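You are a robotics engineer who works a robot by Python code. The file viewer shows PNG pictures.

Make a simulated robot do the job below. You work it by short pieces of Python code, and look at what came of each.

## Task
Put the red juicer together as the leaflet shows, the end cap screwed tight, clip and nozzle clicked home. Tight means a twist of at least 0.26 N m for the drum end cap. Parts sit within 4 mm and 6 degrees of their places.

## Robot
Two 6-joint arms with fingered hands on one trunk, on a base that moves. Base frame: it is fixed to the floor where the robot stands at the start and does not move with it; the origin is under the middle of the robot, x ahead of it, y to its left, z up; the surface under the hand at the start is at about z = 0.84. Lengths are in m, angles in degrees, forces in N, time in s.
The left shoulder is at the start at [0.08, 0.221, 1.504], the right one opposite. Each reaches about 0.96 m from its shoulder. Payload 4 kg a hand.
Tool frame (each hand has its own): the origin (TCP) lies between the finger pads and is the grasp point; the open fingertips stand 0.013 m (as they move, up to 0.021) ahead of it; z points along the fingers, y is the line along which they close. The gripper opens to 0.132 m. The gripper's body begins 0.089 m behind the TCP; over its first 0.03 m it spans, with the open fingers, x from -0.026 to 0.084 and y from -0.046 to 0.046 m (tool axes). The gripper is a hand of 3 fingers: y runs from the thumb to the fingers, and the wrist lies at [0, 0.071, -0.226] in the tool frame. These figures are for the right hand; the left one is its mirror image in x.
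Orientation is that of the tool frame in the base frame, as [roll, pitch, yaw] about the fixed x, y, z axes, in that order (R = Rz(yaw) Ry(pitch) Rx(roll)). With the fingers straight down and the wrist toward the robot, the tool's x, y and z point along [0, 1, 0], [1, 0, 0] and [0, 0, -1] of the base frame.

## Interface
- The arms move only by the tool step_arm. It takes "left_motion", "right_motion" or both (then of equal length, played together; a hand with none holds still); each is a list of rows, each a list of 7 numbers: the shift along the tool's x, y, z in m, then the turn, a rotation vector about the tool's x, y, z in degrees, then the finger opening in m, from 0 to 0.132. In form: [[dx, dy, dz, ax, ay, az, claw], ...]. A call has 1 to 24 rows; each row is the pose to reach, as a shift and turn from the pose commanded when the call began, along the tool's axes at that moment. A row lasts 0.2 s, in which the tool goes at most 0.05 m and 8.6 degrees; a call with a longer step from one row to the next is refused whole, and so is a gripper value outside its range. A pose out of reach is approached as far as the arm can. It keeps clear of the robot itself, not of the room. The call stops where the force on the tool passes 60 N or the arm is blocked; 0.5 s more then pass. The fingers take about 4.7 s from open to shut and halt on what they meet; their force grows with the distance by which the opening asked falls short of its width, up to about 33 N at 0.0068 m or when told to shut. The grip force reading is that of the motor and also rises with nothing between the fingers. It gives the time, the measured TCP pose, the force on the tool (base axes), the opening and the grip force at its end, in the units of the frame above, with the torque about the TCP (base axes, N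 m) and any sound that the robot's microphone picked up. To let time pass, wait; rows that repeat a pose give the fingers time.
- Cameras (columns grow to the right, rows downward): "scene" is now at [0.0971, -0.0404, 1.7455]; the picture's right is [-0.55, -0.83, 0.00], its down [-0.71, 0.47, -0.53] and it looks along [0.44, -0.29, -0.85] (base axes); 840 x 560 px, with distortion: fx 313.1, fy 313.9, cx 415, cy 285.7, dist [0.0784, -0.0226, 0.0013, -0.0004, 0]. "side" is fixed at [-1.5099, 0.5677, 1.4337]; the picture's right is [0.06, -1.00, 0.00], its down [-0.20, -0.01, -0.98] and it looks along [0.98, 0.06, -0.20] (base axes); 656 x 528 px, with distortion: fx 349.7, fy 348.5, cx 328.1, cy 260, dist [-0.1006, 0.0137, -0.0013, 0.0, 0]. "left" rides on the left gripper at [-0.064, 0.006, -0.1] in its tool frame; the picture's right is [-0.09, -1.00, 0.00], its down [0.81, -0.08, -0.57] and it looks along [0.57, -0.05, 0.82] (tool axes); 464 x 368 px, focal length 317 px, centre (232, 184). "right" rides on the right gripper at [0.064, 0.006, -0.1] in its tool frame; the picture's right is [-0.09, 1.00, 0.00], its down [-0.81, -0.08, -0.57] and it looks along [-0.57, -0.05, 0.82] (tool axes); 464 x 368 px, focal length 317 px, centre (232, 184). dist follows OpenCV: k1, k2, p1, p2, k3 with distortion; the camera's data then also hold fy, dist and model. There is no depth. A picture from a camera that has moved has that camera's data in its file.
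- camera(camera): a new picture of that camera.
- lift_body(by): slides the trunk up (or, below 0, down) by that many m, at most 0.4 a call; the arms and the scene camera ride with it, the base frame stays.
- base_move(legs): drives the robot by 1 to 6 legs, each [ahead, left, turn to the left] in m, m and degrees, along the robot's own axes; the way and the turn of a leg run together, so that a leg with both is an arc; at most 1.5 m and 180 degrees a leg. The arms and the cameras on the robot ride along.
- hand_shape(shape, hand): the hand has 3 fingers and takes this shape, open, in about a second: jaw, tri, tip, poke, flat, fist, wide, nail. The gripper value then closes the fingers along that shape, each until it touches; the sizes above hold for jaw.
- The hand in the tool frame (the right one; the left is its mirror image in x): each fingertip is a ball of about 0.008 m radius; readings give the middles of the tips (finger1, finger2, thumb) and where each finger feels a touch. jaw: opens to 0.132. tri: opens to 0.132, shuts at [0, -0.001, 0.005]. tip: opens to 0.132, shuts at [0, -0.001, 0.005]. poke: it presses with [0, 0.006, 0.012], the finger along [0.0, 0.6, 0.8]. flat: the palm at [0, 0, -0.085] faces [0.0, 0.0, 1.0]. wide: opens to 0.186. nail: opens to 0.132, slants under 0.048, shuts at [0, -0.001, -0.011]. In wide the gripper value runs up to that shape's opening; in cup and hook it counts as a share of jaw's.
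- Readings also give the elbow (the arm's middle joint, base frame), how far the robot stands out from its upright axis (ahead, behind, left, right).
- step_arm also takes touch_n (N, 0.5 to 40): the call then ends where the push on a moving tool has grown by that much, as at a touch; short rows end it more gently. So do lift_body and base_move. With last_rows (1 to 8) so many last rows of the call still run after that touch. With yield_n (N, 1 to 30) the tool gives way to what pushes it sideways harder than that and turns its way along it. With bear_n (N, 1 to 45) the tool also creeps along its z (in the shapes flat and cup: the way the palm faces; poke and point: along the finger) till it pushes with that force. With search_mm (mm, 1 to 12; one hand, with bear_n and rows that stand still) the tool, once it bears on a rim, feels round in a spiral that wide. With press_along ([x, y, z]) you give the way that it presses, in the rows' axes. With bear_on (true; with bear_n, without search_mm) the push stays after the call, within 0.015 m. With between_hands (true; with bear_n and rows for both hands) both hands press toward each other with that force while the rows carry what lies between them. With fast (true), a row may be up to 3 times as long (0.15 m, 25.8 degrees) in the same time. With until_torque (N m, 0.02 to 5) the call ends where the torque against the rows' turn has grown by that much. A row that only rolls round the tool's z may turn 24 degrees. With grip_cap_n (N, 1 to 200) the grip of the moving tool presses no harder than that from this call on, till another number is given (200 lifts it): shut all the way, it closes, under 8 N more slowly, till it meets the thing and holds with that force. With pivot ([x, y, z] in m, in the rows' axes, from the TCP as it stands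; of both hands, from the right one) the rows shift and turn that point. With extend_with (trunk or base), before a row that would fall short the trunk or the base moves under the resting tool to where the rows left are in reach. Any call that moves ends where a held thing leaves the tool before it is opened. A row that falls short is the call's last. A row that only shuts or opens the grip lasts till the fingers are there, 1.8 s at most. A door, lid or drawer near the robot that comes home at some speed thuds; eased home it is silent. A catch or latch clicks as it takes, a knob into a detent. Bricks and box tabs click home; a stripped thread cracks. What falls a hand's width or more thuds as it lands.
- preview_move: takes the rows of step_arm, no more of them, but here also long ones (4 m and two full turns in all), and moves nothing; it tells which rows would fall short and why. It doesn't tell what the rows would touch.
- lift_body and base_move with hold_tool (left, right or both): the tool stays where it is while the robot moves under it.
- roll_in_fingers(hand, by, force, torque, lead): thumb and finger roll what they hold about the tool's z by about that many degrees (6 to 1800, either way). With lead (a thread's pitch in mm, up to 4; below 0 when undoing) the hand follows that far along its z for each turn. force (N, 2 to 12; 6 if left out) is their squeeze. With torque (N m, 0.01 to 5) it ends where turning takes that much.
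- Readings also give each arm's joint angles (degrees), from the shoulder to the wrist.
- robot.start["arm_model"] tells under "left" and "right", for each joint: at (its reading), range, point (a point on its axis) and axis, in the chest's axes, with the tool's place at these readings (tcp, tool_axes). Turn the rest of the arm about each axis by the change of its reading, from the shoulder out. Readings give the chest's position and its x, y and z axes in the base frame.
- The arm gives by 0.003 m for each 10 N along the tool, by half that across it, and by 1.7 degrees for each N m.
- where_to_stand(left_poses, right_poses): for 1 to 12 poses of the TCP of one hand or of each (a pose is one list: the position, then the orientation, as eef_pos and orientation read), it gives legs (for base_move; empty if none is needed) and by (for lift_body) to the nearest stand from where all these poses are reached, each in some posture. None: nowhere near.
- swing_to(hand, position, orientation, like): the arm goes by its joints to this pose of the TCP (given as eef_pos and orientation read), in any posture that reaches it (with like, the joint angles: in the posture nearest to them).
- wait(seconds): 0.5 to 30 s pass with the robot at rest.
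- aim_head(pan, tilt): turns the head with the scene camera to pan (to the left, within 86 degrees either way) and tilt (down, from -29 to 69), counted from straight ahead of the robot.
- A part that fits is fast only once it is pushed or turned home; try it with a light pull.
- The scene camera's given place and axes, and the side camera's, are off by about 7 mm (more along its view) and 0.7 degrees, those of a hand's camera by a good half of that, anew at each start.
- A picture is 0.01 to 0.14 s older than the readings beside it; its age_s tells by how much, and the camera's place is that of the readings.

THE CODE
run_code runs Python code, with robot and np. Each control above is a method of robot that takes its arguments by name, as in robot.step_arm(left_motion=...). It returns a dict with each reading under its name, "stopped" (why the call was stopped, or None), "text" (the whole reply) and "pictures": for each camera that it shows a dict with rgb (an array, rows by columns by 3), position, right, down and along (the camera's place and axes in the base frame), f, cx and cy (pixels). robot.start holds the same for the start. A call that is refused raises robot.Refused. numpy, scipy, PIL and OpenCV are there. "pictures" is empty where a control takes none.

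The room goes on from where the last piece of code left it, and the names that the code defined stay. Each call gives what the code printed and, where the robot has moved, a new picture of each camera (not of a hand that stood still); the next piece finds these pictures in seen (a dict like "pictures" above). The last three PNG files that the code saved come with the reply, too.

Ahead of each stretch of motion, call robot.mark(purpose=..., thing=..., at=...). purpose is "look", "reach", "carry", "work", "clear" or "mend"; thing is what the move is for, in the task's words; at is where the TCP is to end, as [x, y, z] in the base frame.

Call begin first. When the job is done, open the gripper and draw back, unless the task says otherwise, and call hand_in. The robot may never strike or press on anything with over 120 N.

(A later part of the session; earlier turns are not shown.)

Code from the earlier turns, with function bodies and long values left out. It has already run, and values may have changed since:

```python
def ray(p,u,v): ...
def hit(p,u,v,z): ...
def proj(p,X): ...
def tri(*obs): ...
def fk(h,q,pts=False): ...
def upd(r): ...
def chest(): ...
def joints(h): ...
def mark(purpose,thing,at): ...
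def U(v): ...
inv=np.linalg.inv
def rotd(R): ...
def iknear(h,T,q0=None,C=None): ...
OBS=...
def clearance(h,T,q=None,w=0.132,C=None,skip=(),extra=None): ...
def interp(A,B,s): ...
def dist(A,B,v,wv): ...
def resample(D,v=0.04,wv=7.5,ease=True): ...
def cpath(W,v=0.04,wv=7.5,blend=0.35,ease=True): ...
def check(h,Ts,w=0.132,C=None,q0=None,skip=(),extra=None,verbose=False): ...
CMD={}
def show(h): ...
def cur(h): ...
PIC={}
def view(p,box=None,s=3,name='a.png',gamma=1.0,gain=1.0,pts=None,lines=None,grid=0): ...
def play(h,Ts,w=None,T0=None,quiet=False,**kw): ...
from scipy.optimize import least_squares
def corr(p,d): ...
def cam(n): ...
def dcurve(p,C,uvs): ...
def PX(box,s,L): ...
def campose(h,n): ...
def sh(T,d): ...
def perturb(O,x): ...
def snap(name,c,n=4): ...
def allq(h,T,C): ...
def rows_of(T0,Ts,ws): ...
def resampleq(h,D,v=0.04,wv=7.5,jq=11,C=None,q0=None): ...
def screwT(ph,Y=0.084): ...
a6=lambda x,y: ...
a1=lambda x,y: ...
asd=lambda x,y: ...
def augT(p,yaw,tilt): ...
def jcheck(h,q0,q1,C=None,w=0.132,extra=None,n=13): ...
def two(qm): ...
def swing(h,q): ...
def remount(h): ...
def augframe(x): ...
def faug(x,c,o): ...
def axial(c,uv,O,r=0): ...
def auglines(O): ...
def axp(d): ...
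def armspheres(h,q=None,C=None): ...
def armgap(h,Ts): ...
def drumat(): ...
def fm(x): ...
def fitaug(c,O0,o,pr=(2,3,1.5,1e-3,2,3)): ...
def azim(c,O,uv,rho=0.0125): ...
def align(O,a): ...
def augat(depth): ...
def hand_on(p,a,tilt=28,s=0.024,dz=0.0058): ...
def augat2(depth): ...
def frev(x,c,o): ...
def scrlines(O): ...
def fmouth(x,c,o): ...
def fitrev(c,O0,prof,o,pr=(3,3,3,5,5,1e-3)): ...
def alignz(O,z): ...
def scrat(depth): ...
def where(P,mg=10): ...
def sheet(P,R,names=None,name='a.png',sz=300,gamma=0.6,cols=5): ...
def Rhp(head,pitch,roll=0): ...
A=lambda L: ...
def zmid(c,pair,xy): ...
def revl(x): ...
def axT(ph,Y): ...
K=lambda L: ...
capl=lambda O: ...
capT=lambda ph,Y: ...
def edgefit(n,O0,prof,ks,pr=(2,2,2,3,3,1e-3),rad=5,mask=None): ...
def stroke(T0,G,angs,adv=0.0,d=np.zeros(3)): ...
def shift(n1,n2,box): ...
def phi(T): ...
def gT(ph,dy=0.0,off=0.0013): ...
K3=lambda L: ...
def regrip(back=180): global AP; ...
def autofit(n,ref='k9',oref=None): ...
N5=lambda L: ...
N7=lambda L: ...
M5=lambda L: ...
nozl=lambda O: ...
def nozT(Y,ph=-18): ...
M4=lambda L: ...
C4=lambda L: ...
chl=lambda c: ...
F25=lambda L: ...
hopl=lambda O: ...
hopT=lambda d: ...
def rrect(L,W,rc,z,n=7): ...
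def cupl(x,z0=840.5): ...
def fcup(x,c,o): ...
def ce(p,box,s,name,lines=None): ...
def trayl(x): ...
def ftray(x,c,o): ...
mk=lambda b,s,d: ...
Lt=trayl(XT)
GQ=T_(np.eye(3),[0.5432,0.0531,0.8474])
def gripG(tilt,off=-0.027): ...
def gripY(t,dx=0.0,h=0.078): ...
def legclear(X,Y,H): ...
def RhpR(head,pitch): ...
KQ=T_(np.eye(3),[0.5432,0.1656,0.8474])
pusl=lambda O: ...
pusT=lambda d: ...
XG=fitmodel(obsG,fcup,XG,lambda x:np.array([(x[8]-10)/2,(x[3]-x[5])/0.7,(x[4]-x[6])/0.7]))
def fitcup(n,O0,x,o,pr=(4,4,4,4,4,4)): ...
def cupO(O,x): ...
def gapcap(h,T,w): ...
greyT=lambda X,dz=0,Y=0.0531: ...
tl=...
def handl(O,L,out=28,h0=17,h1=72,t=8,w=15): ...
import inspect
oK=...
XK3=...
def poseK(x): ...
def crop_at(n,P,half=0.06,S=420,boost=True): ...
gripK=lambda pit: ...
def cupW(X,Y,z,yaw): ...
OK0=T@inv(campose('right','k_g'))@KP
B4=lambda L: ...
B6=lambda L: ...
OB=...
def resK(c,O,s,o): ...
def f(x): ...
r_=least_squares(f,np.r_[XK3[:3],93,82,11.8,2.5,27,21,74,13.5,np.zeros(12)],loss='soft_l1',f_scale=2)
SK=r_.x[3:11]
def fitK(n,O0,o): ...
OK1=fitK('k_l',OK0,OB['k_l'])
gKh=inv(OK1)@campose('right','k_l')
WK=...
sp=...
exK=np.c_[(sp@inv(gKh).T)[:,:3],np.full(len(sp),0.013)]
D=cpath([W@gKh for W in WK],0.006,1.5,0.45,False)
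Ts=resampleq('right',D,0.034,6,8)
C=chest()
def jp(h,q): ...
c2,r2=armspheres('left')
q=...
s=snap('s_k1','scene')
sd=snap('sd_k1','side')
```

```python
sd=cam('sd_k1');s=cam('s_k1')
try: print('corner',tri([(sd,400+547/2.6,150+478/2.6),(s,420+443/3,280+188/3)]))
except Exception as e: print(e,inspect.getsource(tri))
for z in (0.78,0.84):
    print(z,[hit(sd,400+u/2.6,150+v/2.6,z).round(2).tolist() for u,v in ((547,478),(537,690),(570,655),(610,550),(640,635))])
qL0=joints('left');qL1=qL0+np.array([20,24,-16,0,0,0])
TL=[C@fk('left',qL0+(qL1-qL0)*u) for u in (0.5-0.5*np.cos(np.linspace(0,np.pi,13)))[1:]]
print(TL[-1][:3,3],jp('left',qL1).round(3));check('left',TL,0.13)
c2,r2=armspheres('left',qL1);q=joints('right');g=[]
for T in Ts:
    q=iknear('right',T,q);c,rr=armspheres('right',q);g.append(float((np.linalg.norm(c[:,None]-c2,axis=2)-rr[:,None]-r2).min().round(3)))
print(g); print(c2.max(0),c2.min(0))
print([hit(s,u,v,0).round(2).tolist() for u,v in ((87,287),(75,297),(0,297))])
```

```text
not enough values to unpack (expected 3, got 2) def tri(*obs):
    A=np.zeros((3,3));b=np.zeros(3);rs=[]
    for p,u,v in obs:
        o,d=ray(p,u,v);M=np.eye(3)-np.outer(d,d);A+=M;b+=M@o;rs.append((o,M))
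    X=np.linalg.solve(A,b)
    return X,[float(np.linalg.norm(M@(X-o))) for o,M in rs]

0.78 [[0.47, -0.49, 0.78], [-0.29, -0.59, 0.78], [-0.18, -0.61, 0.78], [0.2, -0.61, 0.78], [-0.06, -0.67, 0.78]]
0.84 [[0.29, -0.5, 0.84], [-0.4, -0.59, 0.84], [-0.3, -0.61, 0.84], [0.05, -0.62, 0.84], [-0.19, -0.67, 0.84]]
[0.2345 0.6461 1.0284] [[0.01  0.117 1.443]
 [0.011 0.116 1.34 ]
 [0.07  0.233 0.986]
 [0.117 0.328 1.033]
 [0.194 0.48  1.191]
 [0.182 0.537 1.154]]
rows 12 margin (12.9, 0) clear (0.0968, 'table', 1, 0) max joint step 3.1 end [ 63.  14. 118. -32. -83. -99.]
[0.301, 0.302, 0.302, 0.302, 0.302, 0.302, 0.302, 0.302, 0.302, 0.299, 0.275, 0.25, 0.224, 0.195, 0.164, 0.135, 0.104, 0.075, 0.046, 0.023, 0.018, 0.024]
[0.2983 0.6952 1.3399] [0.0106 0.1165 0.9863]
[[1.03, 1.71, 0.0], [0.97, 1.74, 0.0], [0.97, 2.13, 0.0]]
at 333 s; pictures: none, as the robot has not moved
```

```python
OBS['table2']=([-1.2,-1.0,0],[0.31,-0.49,0.845]);OBS['t2things']=([-1.2,-1.0,0.84],[0.31,-0.56,1.02])
WK=[OK1,cupW(0.66,-0.098,0.874,9),cupW(0.45,-0.102,0.875,5),cupW(0.356,-0.015,0.875,8),cupW(0.356,0.11,0.872,11),cupW(0.382,0.1656,0.867,3),cupW(0.43,0.1656,0.862,0)]
D=cpath([W@gKh for W in WK],0.006,1.5,0.45,False)
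def resq2(h,D,v,wv,jq):
    q=joints(h);Q=[]
    for T in D: q=iknear(h,T,q);Q.append(q)
    d=np.array([dist(a,b,v,wv) for a,b in zip(D[:-1],D[1:])]);dq=np.abs(np.diff(Q,axis=0)).max(1)/jq
    cs=np.r_[0,np.cumsum(np.maximum(d,dq)+1e-9)];n=int(np.ceil(cs[-1]+1));spd=np.ones(n);spd[0]=spd[-1]=0.5;out=[]
    for s_ in np.cumsum(spd)/spd.sum()*cs[-1]:
        i=min(len(D)-2,np.searchsorted(cs,s_)-1);out.append(interp(D[i],D[i+1],min(1,(s_-cs[i])/(cs[i+1]-cs[i]))))
    return out
Ts=resq2('right',D,0.036,6,12)
q=check('right',Ts,0.015,skip=('clear','table'),extra=exK,verbose=True)
qL1=np.array([85,22,112,-32,-83,-99.])
n=len(Ts);uu=np.r_[(0.5-0.5*np.cos(np.linspace(0,np.pi,18)))[1:],np.ones(n-17)]
QL=[qL0+(qL1-qL0)*u for u in uu];TL=[C@fk('left',q_) for q_ in QL];print(TL[-1][:3,3]);check('left',TL,0.13)
q=joints('right');g=[]
for T,ql in zip(Ts,QL):
    c2,r2=armspheres('left',ql);q=iknear('right',T,q);c,rr=armspheres('right',q);g.append(float((np.linalg.norm(c[:,None]-c2,axis=2)-rr[:,None]-r2).min().round(3)))
print(g);print(max(np.linalg.norm(a[:3,3]-b[:3,3]) for a,b in zip(TL[:-1],TL[1:])))
```

```text
0 [ 0.6733 -0.0854  0.9185] [-16.  18.  81.  55. -47.  48.] (0.0474, 'grey', 8)
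1 [ 0.6395 -0.0939  0.92  ] [-17.  12.  90.  50. -45.  53.] (0.0499, 'grey', 5)
2 [ 0.6053 -0.1008  0.9214] [-18.   6.  97.  46. -43.  57.] (0.0456, 'plate', 28)
3 [ 0.5706 -0.1048  0.9222] [-20.   1. 103.  42. -41.  61.] (0.0443, 'plate', 34)
4 [ 0.5358 -0.1068  0.9228] [-23.  -4. 108.  38. -40.  65.] (0.0439, 'plate', 40)
5 [ 0.5009 -0.1074  0.9231] [-25.  -9. 113.  33. -37.  70.] (0.0411, 'plate', 58)
6 [ 0.466  -0.1072  0.9232] [-29. -14. 118.  28. -35.  75.] (0.0418, 'plate', 58)
7 [ 0.4311 -0.1054  0.9234] [-33. -19. 121.  20. -32.  83.] (0.0413, 'plate', 58)
8 [ 0.3977 -0.1003  0.9235] [-39. -22. 124.  10. -30.  94.] (0.038, 'plate', 58)
9 [ 0.3719 -0.093   0.9236] [-45. -25. 126.  -2. -28. 106.] (0.0329, 'plate', 58)
10 [ 0.3504 -0.0833  0.9237] [-51. -26. 126. -13. -29. 117.] (0.0256, 'grey', 58)
11 [ 0.3292 -0.0684  0.9237] [-57. -26. 126. -24. -30. 129.] (0.028, 'grey', 58)
12 [ 0.3054 -0.045   0.9236] [-65. -25. 126. -35. -34. 140.] (0.0381, 'ghandle', 58)
13 [ 0.2876 -0.0152  0.9233] [-72. -22. 124. -41. -38. 146.] (0.0359, 'ghandle', 58)
14 [0.2795 0.0186 0.9226] [-75. -18. 120. -43. -41. 148.] (0.0401, 'ghandle', 55)
15 [0.2791 0.0535 0.9218] [-76. -13. 116. -43. -42. 148.] (0.0334, 'ghandle', 49)
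16 [0.2816 0.0883 0.9206] [-78.  -7. 111. -44. -42. 149.] (0.0322, 'ghandle', 49)
17 [0.2888 0.1224 0.9188] [-78.  -1. 104. -47. -44. 152.] (0.0426, 'ghandle', 49)
18 [0.3039 0.1535 0.9161] [-78.   6.  96. -51. -46. 157.] (0.0374, 'plate', 49)
19 [0.3349 0.1663 0.9125] [-75.  10.  90. -52. -45. 159.] (0.013, 'plate', 49)
20 [0.3522 0.1677 0.9107] [-74.  12.  87. -53. -44. 159.] (0.007, 'plate', 49)
rows 21 margin (12.8, 20) clear (0.007, 'plate', 49, 20) max joint step 11.6 end [-74.  12.  87. -53. -44. 159.]
[0.028  0.7359 1.0577]
rows 21 margin (12.8, 0) clear (0.0968, 'table', 1, 0) max joint step 3.8 end [ 85.  22. 112. -32. -83. -99.]
[0.292, 0.293, 0.297, 0.3, 0.302, 0.302, 0.298, 0.287, 0.273, 0.266, 0.261, 0.252, 0.235, 0.214, 0.193, 0.171, 0.147, 0.121, 0.09, 0.084, 0.089]
0.04044362924287845
at 333 s; pictures: none, as the robot has not moved
```

```python
TL0=C@fk('left',qL0)
mark('carry','clear cup',(KQ@gKh)[:3,3])
r=upd(robot.step_arm(right_motion=rows_of(cur('right'),Ts,[0.0]*n),left_motion=rows_of(TL0,TL,[0.13]*n)))
CMD['right']=Ts[-1];CMD['left']=None;show('right');show('left');print(chest()[:3,3])
p=snap('k_m','right');T=campose('right','k_m');O=T@inv(gKh);print(O[:3,3],rotd(O[:3,:3]))
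XK4=np.array([0,0,0,117,93.5,117,93.5,82.6,13.])
view(cam('k_m'),None,2.7,'a.png',gamma=0.6,lines=cupO(O,XK4)+list(tl))
view(cam('k_m'),None,2.7,'b.png',gamma=0.7,gain=1.3)
s=snap('s_k2','scene');view(s,(200,210,400,390),6,'c.png',gamma=0.7)
```

```text
right t 338.1 stopped: None | p [0.3504 0.168  0.9078] z [ 0.923 -0.071 -0.377] y [-0.067 -0.997  0.024] | F [ 0.8 -0.5 -0.6] M [0.03 0.06 0.  ] w 0.0201 g 33.2 q [-74.3  11.3  87.7 -53.4 -44.3 159.8]
   > right_touch: [[0.0116, 0.008, 0.0033], [-0.0123, 0.0079, 0.0022], [0.0001, -0.0054, 0.0012]]
   > left joints allow a turn about the tool's z of: [60.0, -50.0]
   > right joints allow a turn about the tool's z of: [0.0, -130.0]
left t 338.1 stopped: None | p [0.0308 0.7353 1.0575] z [ 0.193  0.671 -0.716] y [ 0.947 -0.317 -0.043] | F [0.1 0.4 0. ] M [-0.01  0.01  0.01] w 0.1313 g 0.1 q [ 85.   21.6 112.8 -32.  -83.2 -99. ]
   > right_touch: [[0.0116, 0.008, 0.0033], [-0.0123, 0.0079, 0.0022], [0.0001, -0.0054, 0.0012]]
   > left joints allow a turn about the tool's z of: [60.0, -50.0]
   > right joints allow a turn about the tool's z of: [0.0, -130.0]
[-0.0661 -0.1012  1.3396]
[0.429  0.1654 0.86  ] [-0.2497 -0.2186  0.0927]
at 338 s; pictures: scene, right, left, side, a.png, b.png, c.png
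```

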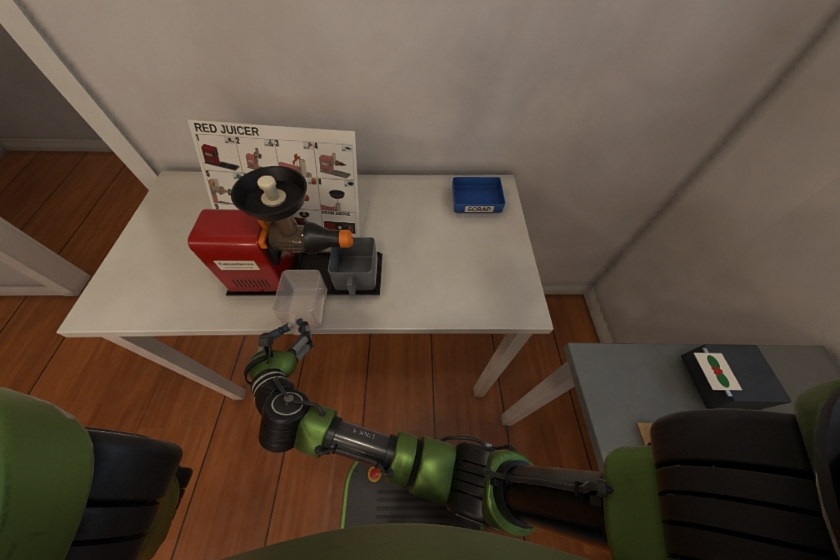

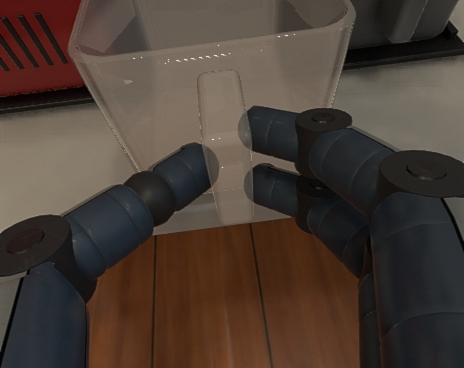

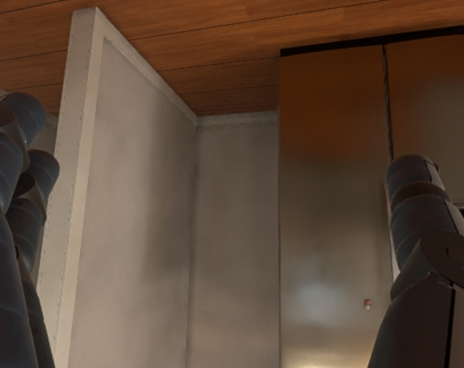

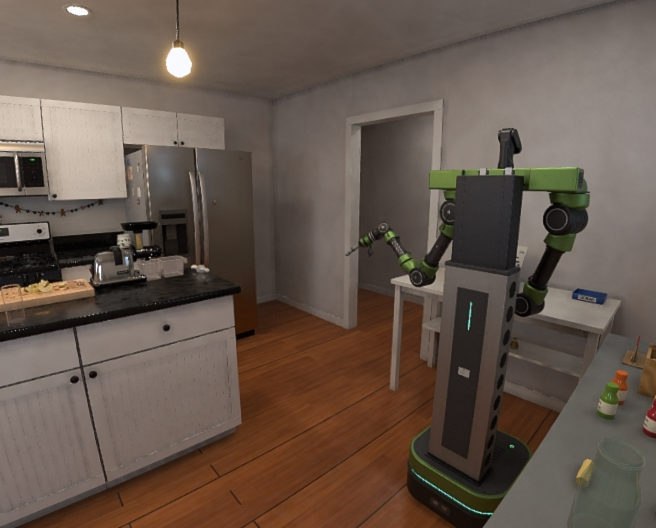

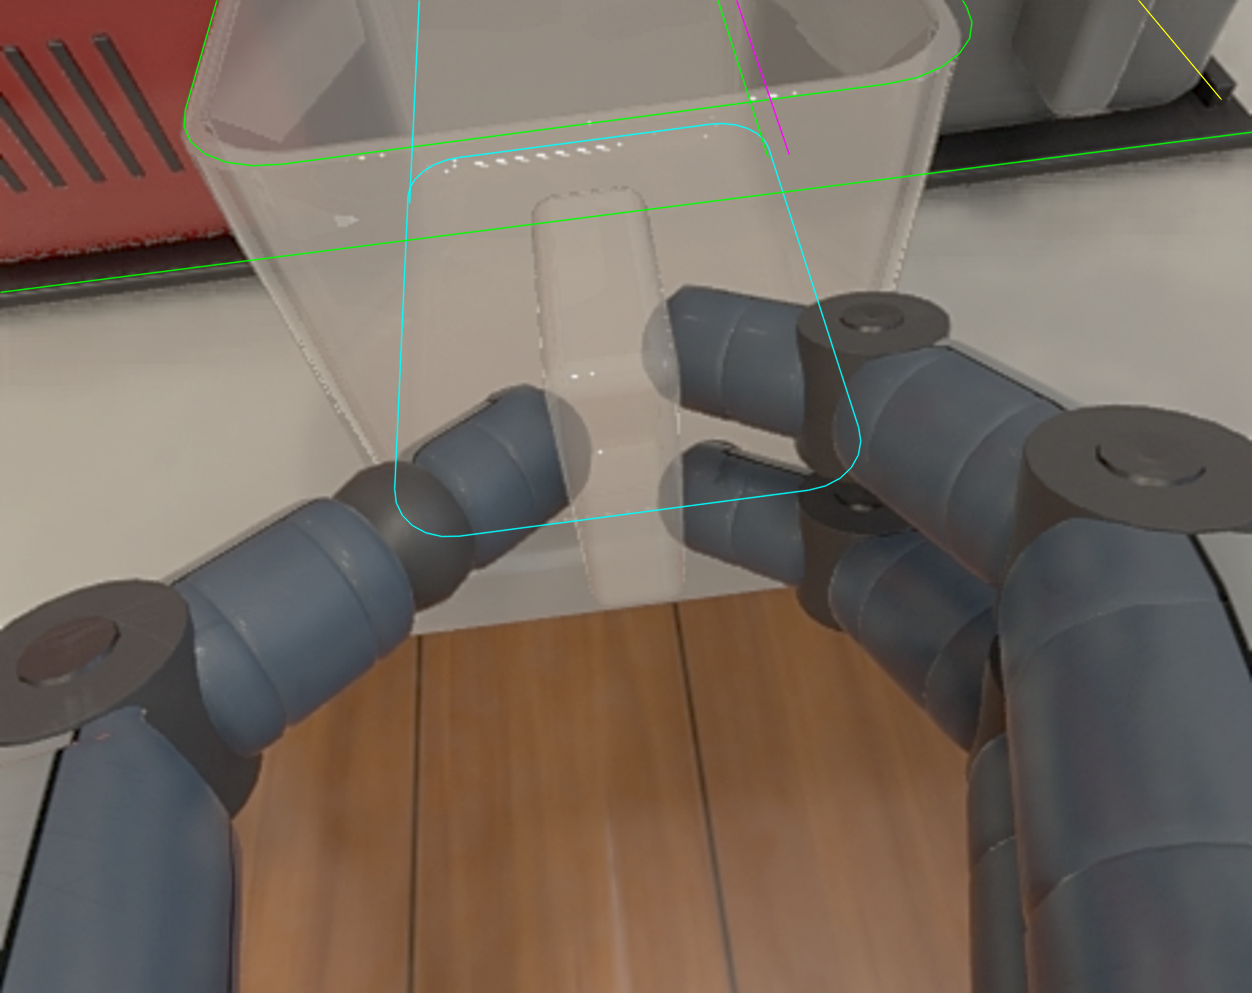

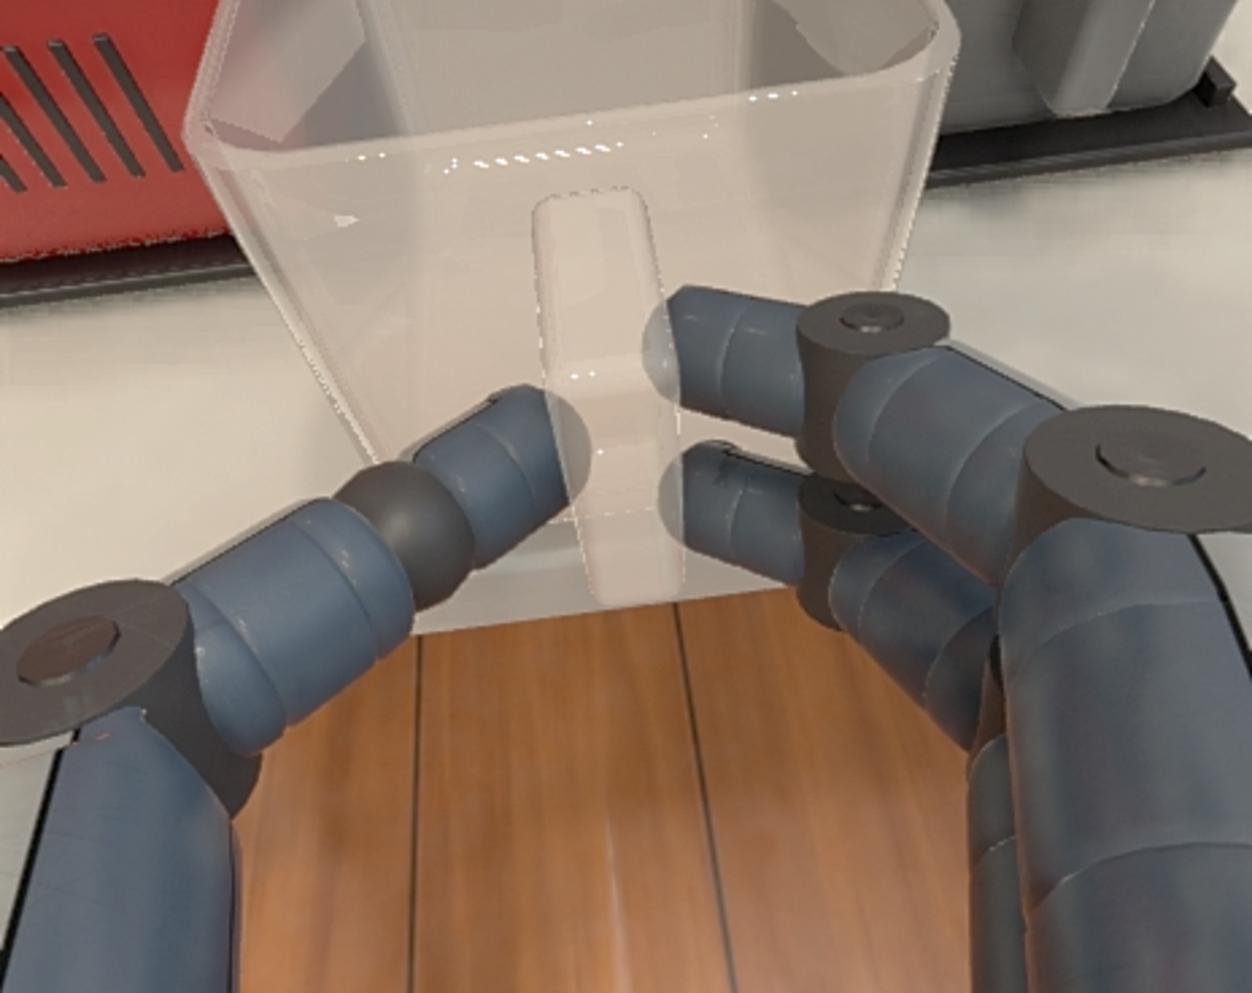

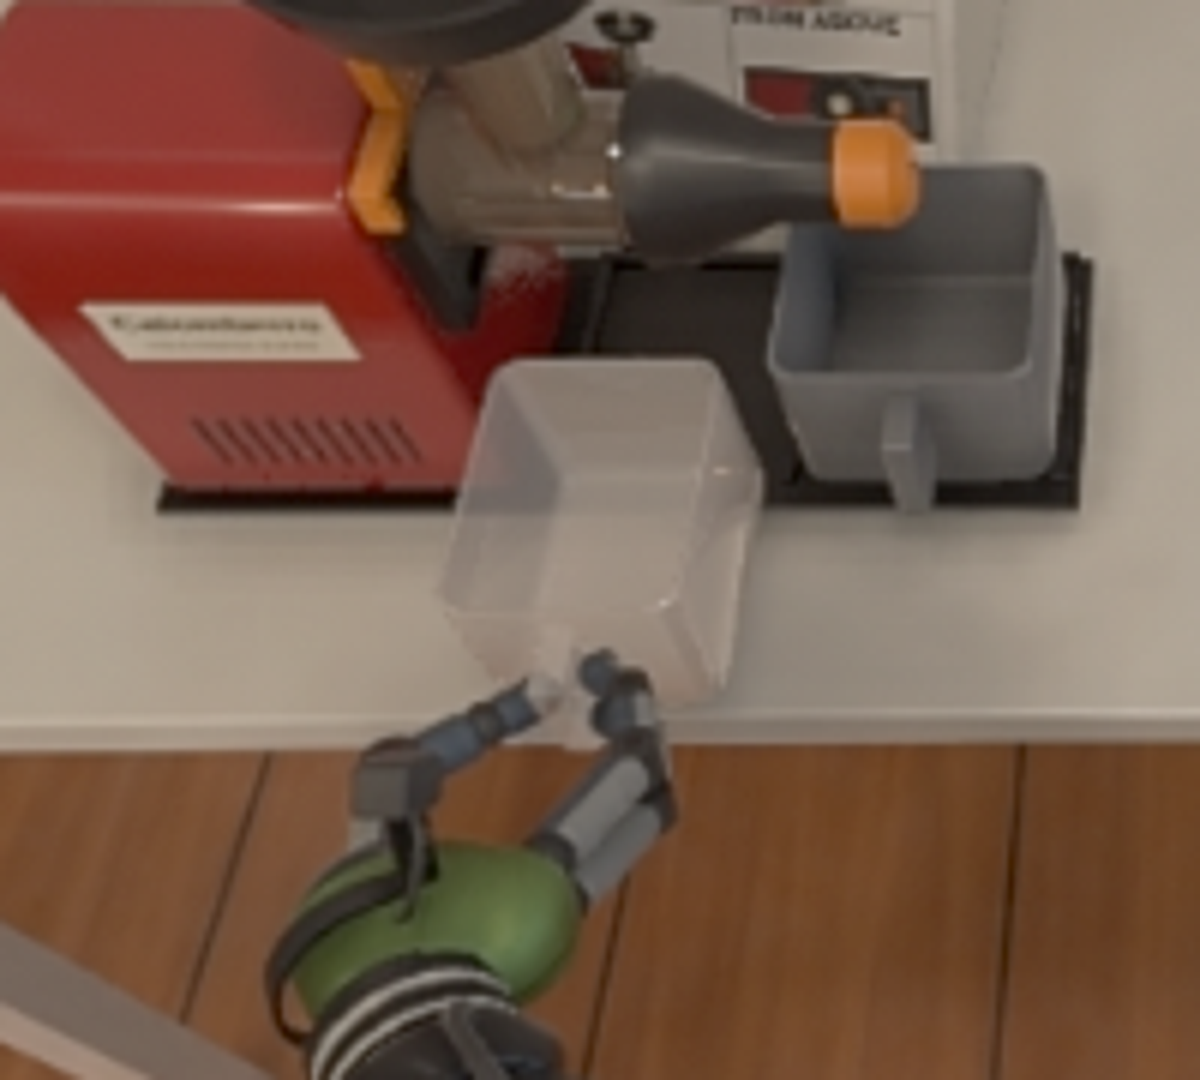

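```python
ce(cam('k_m'),(55,0,375,240),4,'a.png')
view(cam('k_m'),(340,0,464,90),10,'b.png',gamma=0.55,lines=list(tl))
print({k:np.array(v).round(4).tolist() if len(v)<4 else (np.array(v)[[0,-1]].round(4).tolist()) for k,v in Lt.items()});print([np.array(l)[[0,-1]].round(4).tolist() for l in tl])
```

```text
{'1mt': [[0.4806, 0.214, 0.853], [0.6091, 0.2141, 0.853]], '1mb': [[0.4806, 0.214, 0.8474], [0.6091, 0.2141, 0.8474]], '1pt': [[0.4806, 0.2198, 0.853], [0.6091, 0.2198, 0.853]], '1pb': [[0.4806, 0.2198, 0.8474], [0.6091, 0.2198, 0.8474]], '2mt': [[0.4807, 0.1115, 0.853], [0.6091, 0.1115, 0.853]], '2mb': [[0.4807, 0.1115, 0.8474], [0.6091, 0.1115, 0.8474]], '2pt': [[0.4807, 0.1172, 0.853], [0.6091, 0.1173, 0.853]], '2pb': [[0.4807, 0.1172, 0.8474], [0.6091, 0.1173, 0.8474]], '3mt': [[0.4807, -0.0111, 0.853], [0.6092, -0.011, 0.853]], '3mb': [[0.4807, -0.0111, 0.8474], [0.6092, -0.011, 0.8474]], '3pt': [[0.4807, -0.0054, 0.853], [0.6092, -0.0053, 0.853]], '3pb': [[0.4807, -0.0054, 0.8474], [0.6092, -0.0053, 0.8474]], 'bit': [[0.6062, -0.01, 0.853], [0.6061, 0.225, 0.853]], 'bib': [[0.6062, -0.01, 0.8474], [0.6061, 0.225, 0.8474]], 'bot': [[0.6117, -0.01, 0.853], [0.6115, 0.225, 0.853]], 'pf': [[0.4729, -0.015, 0.8474], [0.4727, 0.39, 0.8474]], 'rf': [[0.4837, -0.01, 0.853], [0.4836, 0.225, 0.853]], 'et': [[0.4729, -0.017, 0.8474], [0.6151, -0.017, 0.8474]], 'eb': [[0.4729, -0.017, 0.8405], [0.6151, -0.017, 0.8405]]}
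[[[0.4807, -0.0054, 0.853], [0.6092, -0.0053, 0.853]], [[0.4807, 0.1115, 0.853], [0.6091, 0.1115, 0.853]], [[0.4807, 0.1172, 0.853], [0.6091, 0.1173, 0.853]], [[0.4806, 0.214, 0.853], [0.6091, 0.2141, 0.853]], [[0.6062, -0.01, 0.853], [0.6061, 0.225, 0.853]], [[0.6117, -0.01, 0.853], [0.6115, 0.225, 0.853]], [[0.4729, -0.015, 0.8474], [0.4727, 0.39, 0.8474]]]
at 338 s; pictures: a.png, b.png
```

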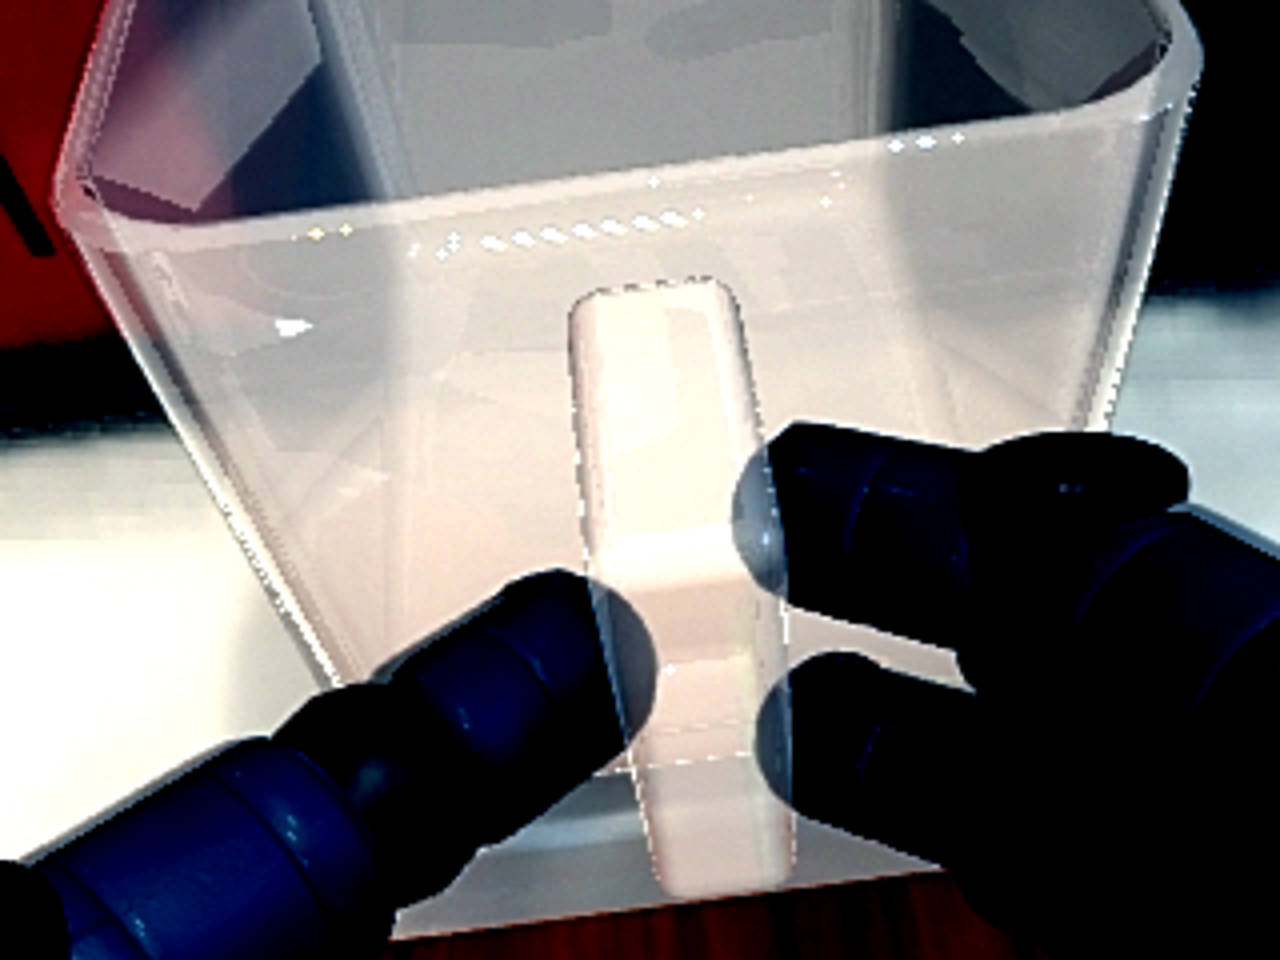

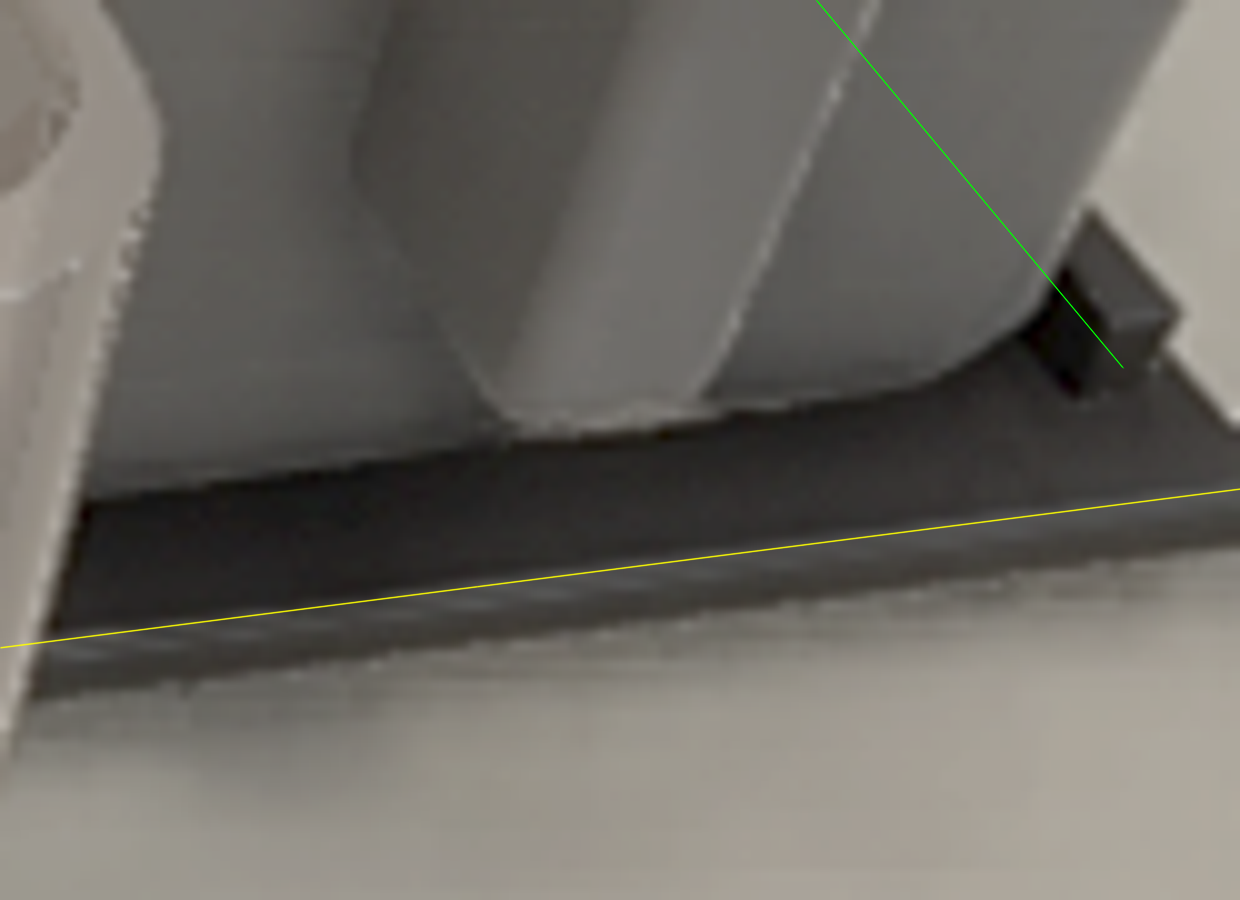

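```python
OB['k_m']=dict(inn=B4([(120,20),(88,130),(78,180),(110,212),(190,226),(300,212),(500,184),(700,157),(900,131),(1040,112),(1110,95),(1160,62),(1170,35)]),
 out=B4([(102,15),(72,120),(55,195),(1204,50),(1188,10)]),sl=B4([(160,385),(230,510),(335,682)]),sr=B4([(1187,135),(1150,270),(1108,425)]),
 bot=B4([(660,766),(750,754),(610,772)]),hp=B4([(650,283),(728,896)]),hl=B4([(569,335),(585,560),(653,870)]),hr=B4([(743,320),(783,540),(795,862)]))
OK2=fitK('k_m',O,OB['k_m']);gKh=inv(OK2)@campose('right','k_m');print(OK2[:3,3],rotd(OK2[:3,:3]))
ls=cupO(OK2,XK4);print('rim z',ls[0][:,2].min(),ls[0][:,2].max(),'bottom',ls[1][:,2].min(),ls[1][:,2].max())
s=cam('s_k2');view(s,(250,220,390,340),8,'c.png',gamma=0.6,lines=ls+cupO(sh(GQ,[0,0,0]),XG)+[Lt['pf'],Lt['1mt'],Lt['et']])
```

```text
[ 0.23  0.29 -1.46 -0.21  0.76 -0.16] sd [0.19 0.19 0.17 0.1  0.13 0.1 ] max 1.9
[0.4292 0.1657 0.8585] [-0.4558  0.5415 -0.0744]
rim z 0.9402490661721998 0.941966008327718 bottom 0.8576553687321967 0.859372310887715
at 338 s; pictures: c.png
```

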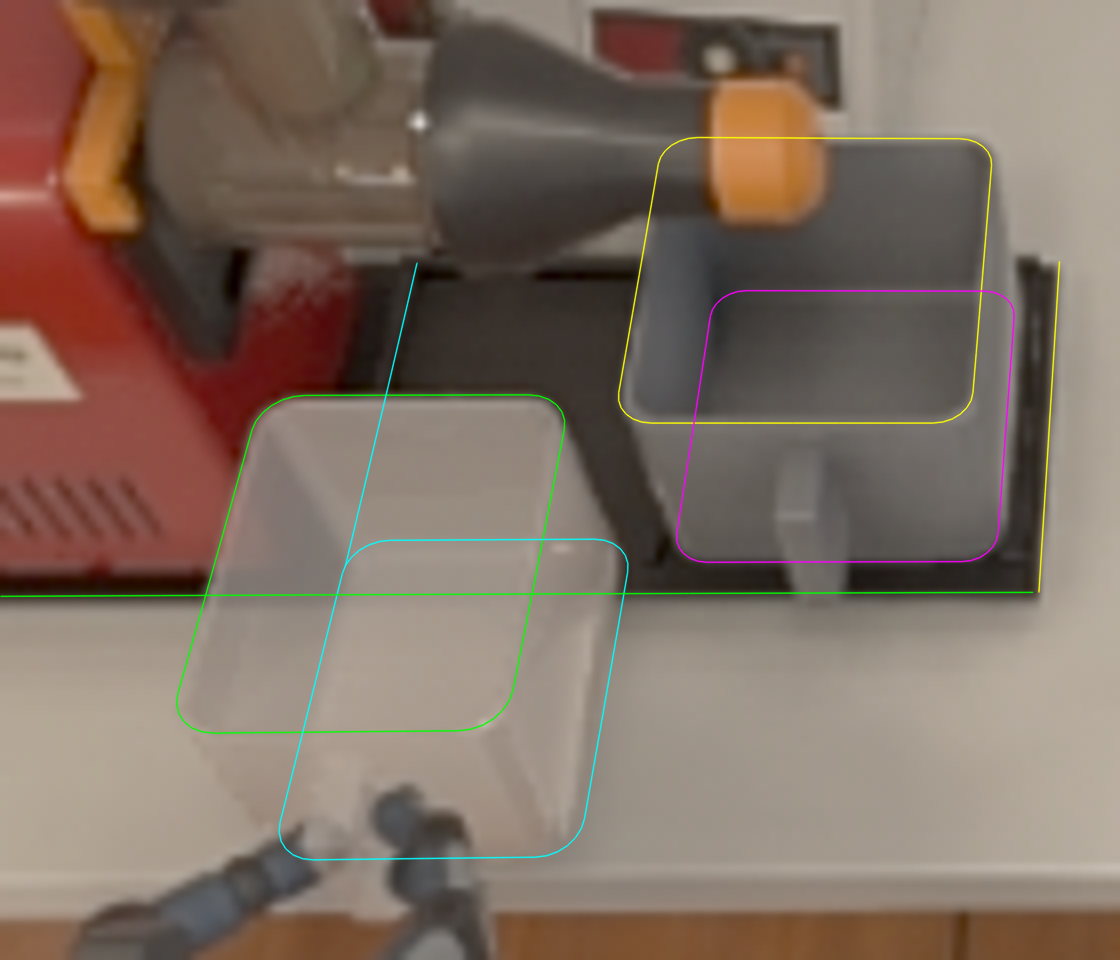

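```python
CMD['right']=campose('right','k_m')
W1=cupW(0.455,0.1656,0.856,0);W2=cupW(0.5425,0.1656,0.8552,0)
Ts=resample([cur('right'),W1@gKh,W2@gKh],0.014,3,False);check('right',Ts,0.015,skip=('clear','table'))
mark('carry','clear cup',(KQ@gKh)[:3,3]);r=play('right',Ts,0.0,touch_n=3.5)
p=snap('k_n','right');T=campose('right','k_n');O=T@inv(gKh);print(O[:3,3],rotd(O[:3,:3]))
view(cam('k_n'),None,2.7,'a.png',gamma=0.55,lines=cupO(O,XK4)+list(tl))
s=snap('s_k3','scene');view(s,(250,210,390,330),8,'c.png',gamma=0.6,lines=cupO(O,XK4)+cupO(GQ,XG)+[Lt['pf'],Lt['1mt'],Lt['et']])
```

```text
rows 9 margin (13.0, 0) clear (0.0308, 'plate', 1, 8) max joint step 2.5 end [-61.  18.  77. -45. -31. 151.]
right t 343.0 stopped: None | p [0.4637 0.1674 0.9032] z [ 0.926 -0.068 -0.371] y [-0.067 -0.998  0.016] | F [ 0.5 -0.2 -0.6] M [-0.04  0.01 -0.02] w 0.0197 g 33.0 q [-61.5  18.   77.3 -45.5 -32.  151.6]
   > right_touch: [[0.0107, 0.007, 0.0036], [-0.0117, 0.008, 0.0028], [0.0, -0.0063, 0.001]]
   > right joints allow a turn about the tool's z of: [10.0, -180.0]
   err [-0.1  0.4 -1.1] [ 0.01  0.2  -0.09]
[0.5432 0.1658 0.8542] [ 0.0179  0.1943 -0.1092]
at 343 s; pictures: scene, right, side, a.png, c.png
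```

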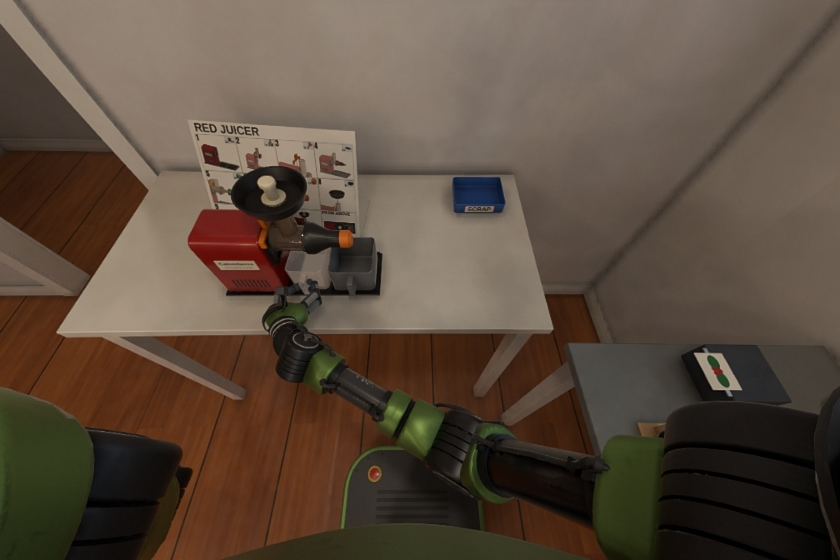

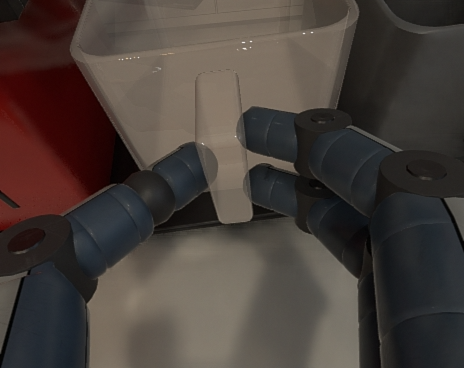

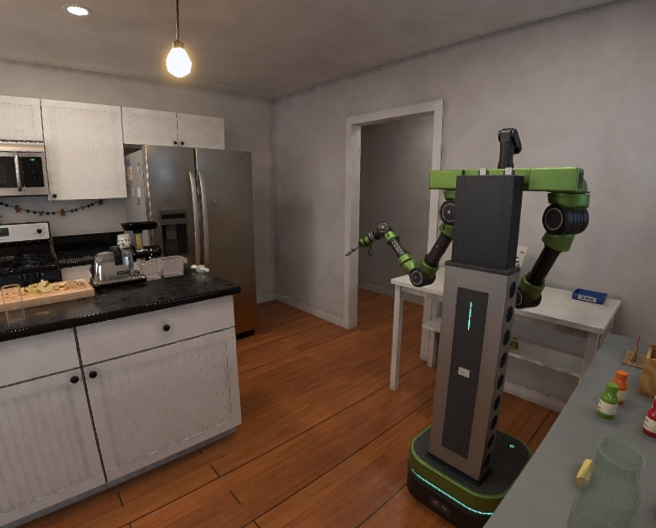

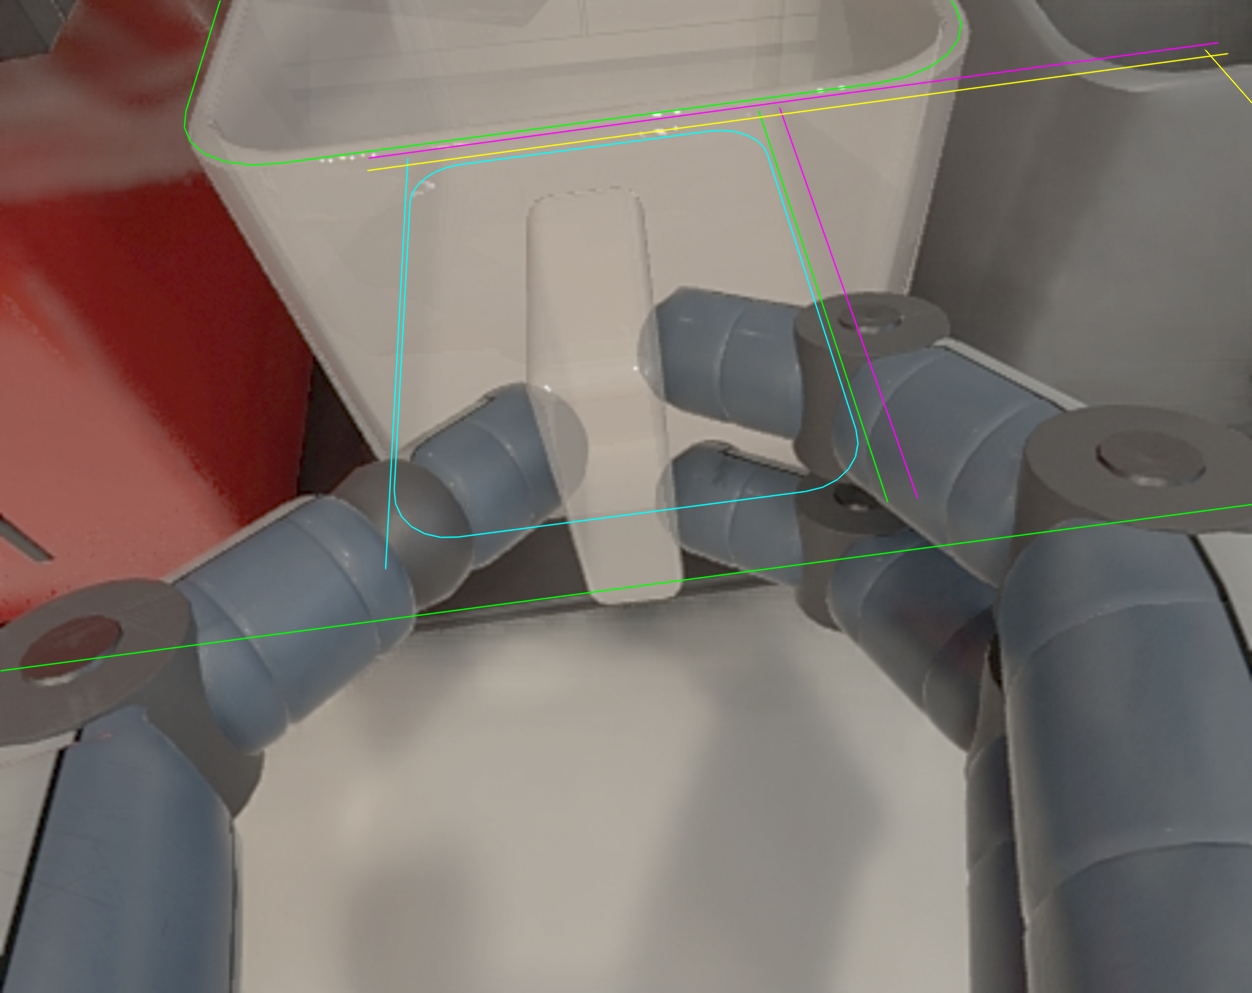

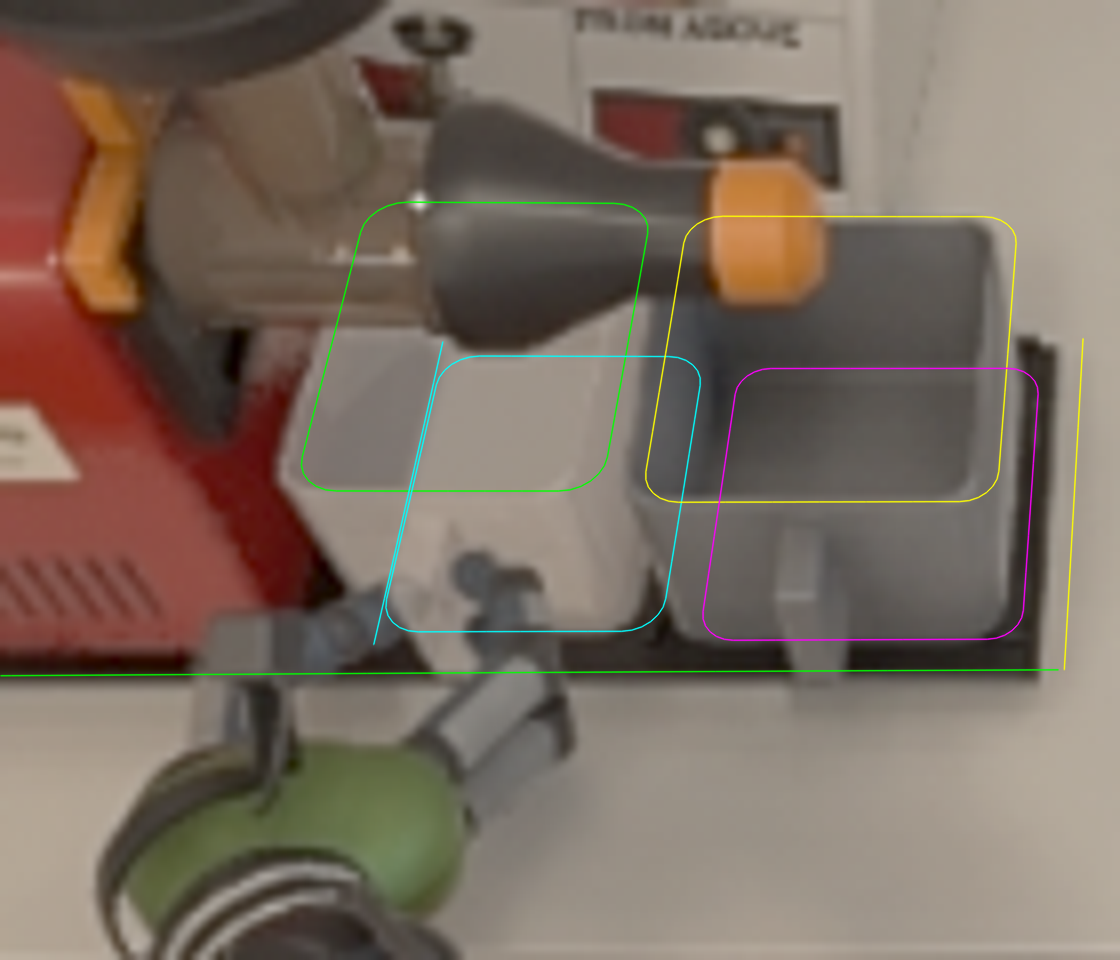

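```python
ce(cam('k_n'),(55,0,375,240),4,'a.png')
def sfix(n):
    c=dict(cam('s_k2'));c['rgb']=PIC[n]['rgb'];return c
view(sfix('s_k3'),(265,225,365,305),12,'c.png',gamma=0.6,lines=cupO(O,XK4)+cupO(GQ,XG)+[Lt['pf'],Lt['1mt'],Lt['et']])
```

```text
at 343 s; pictures: a.png, c.png
```

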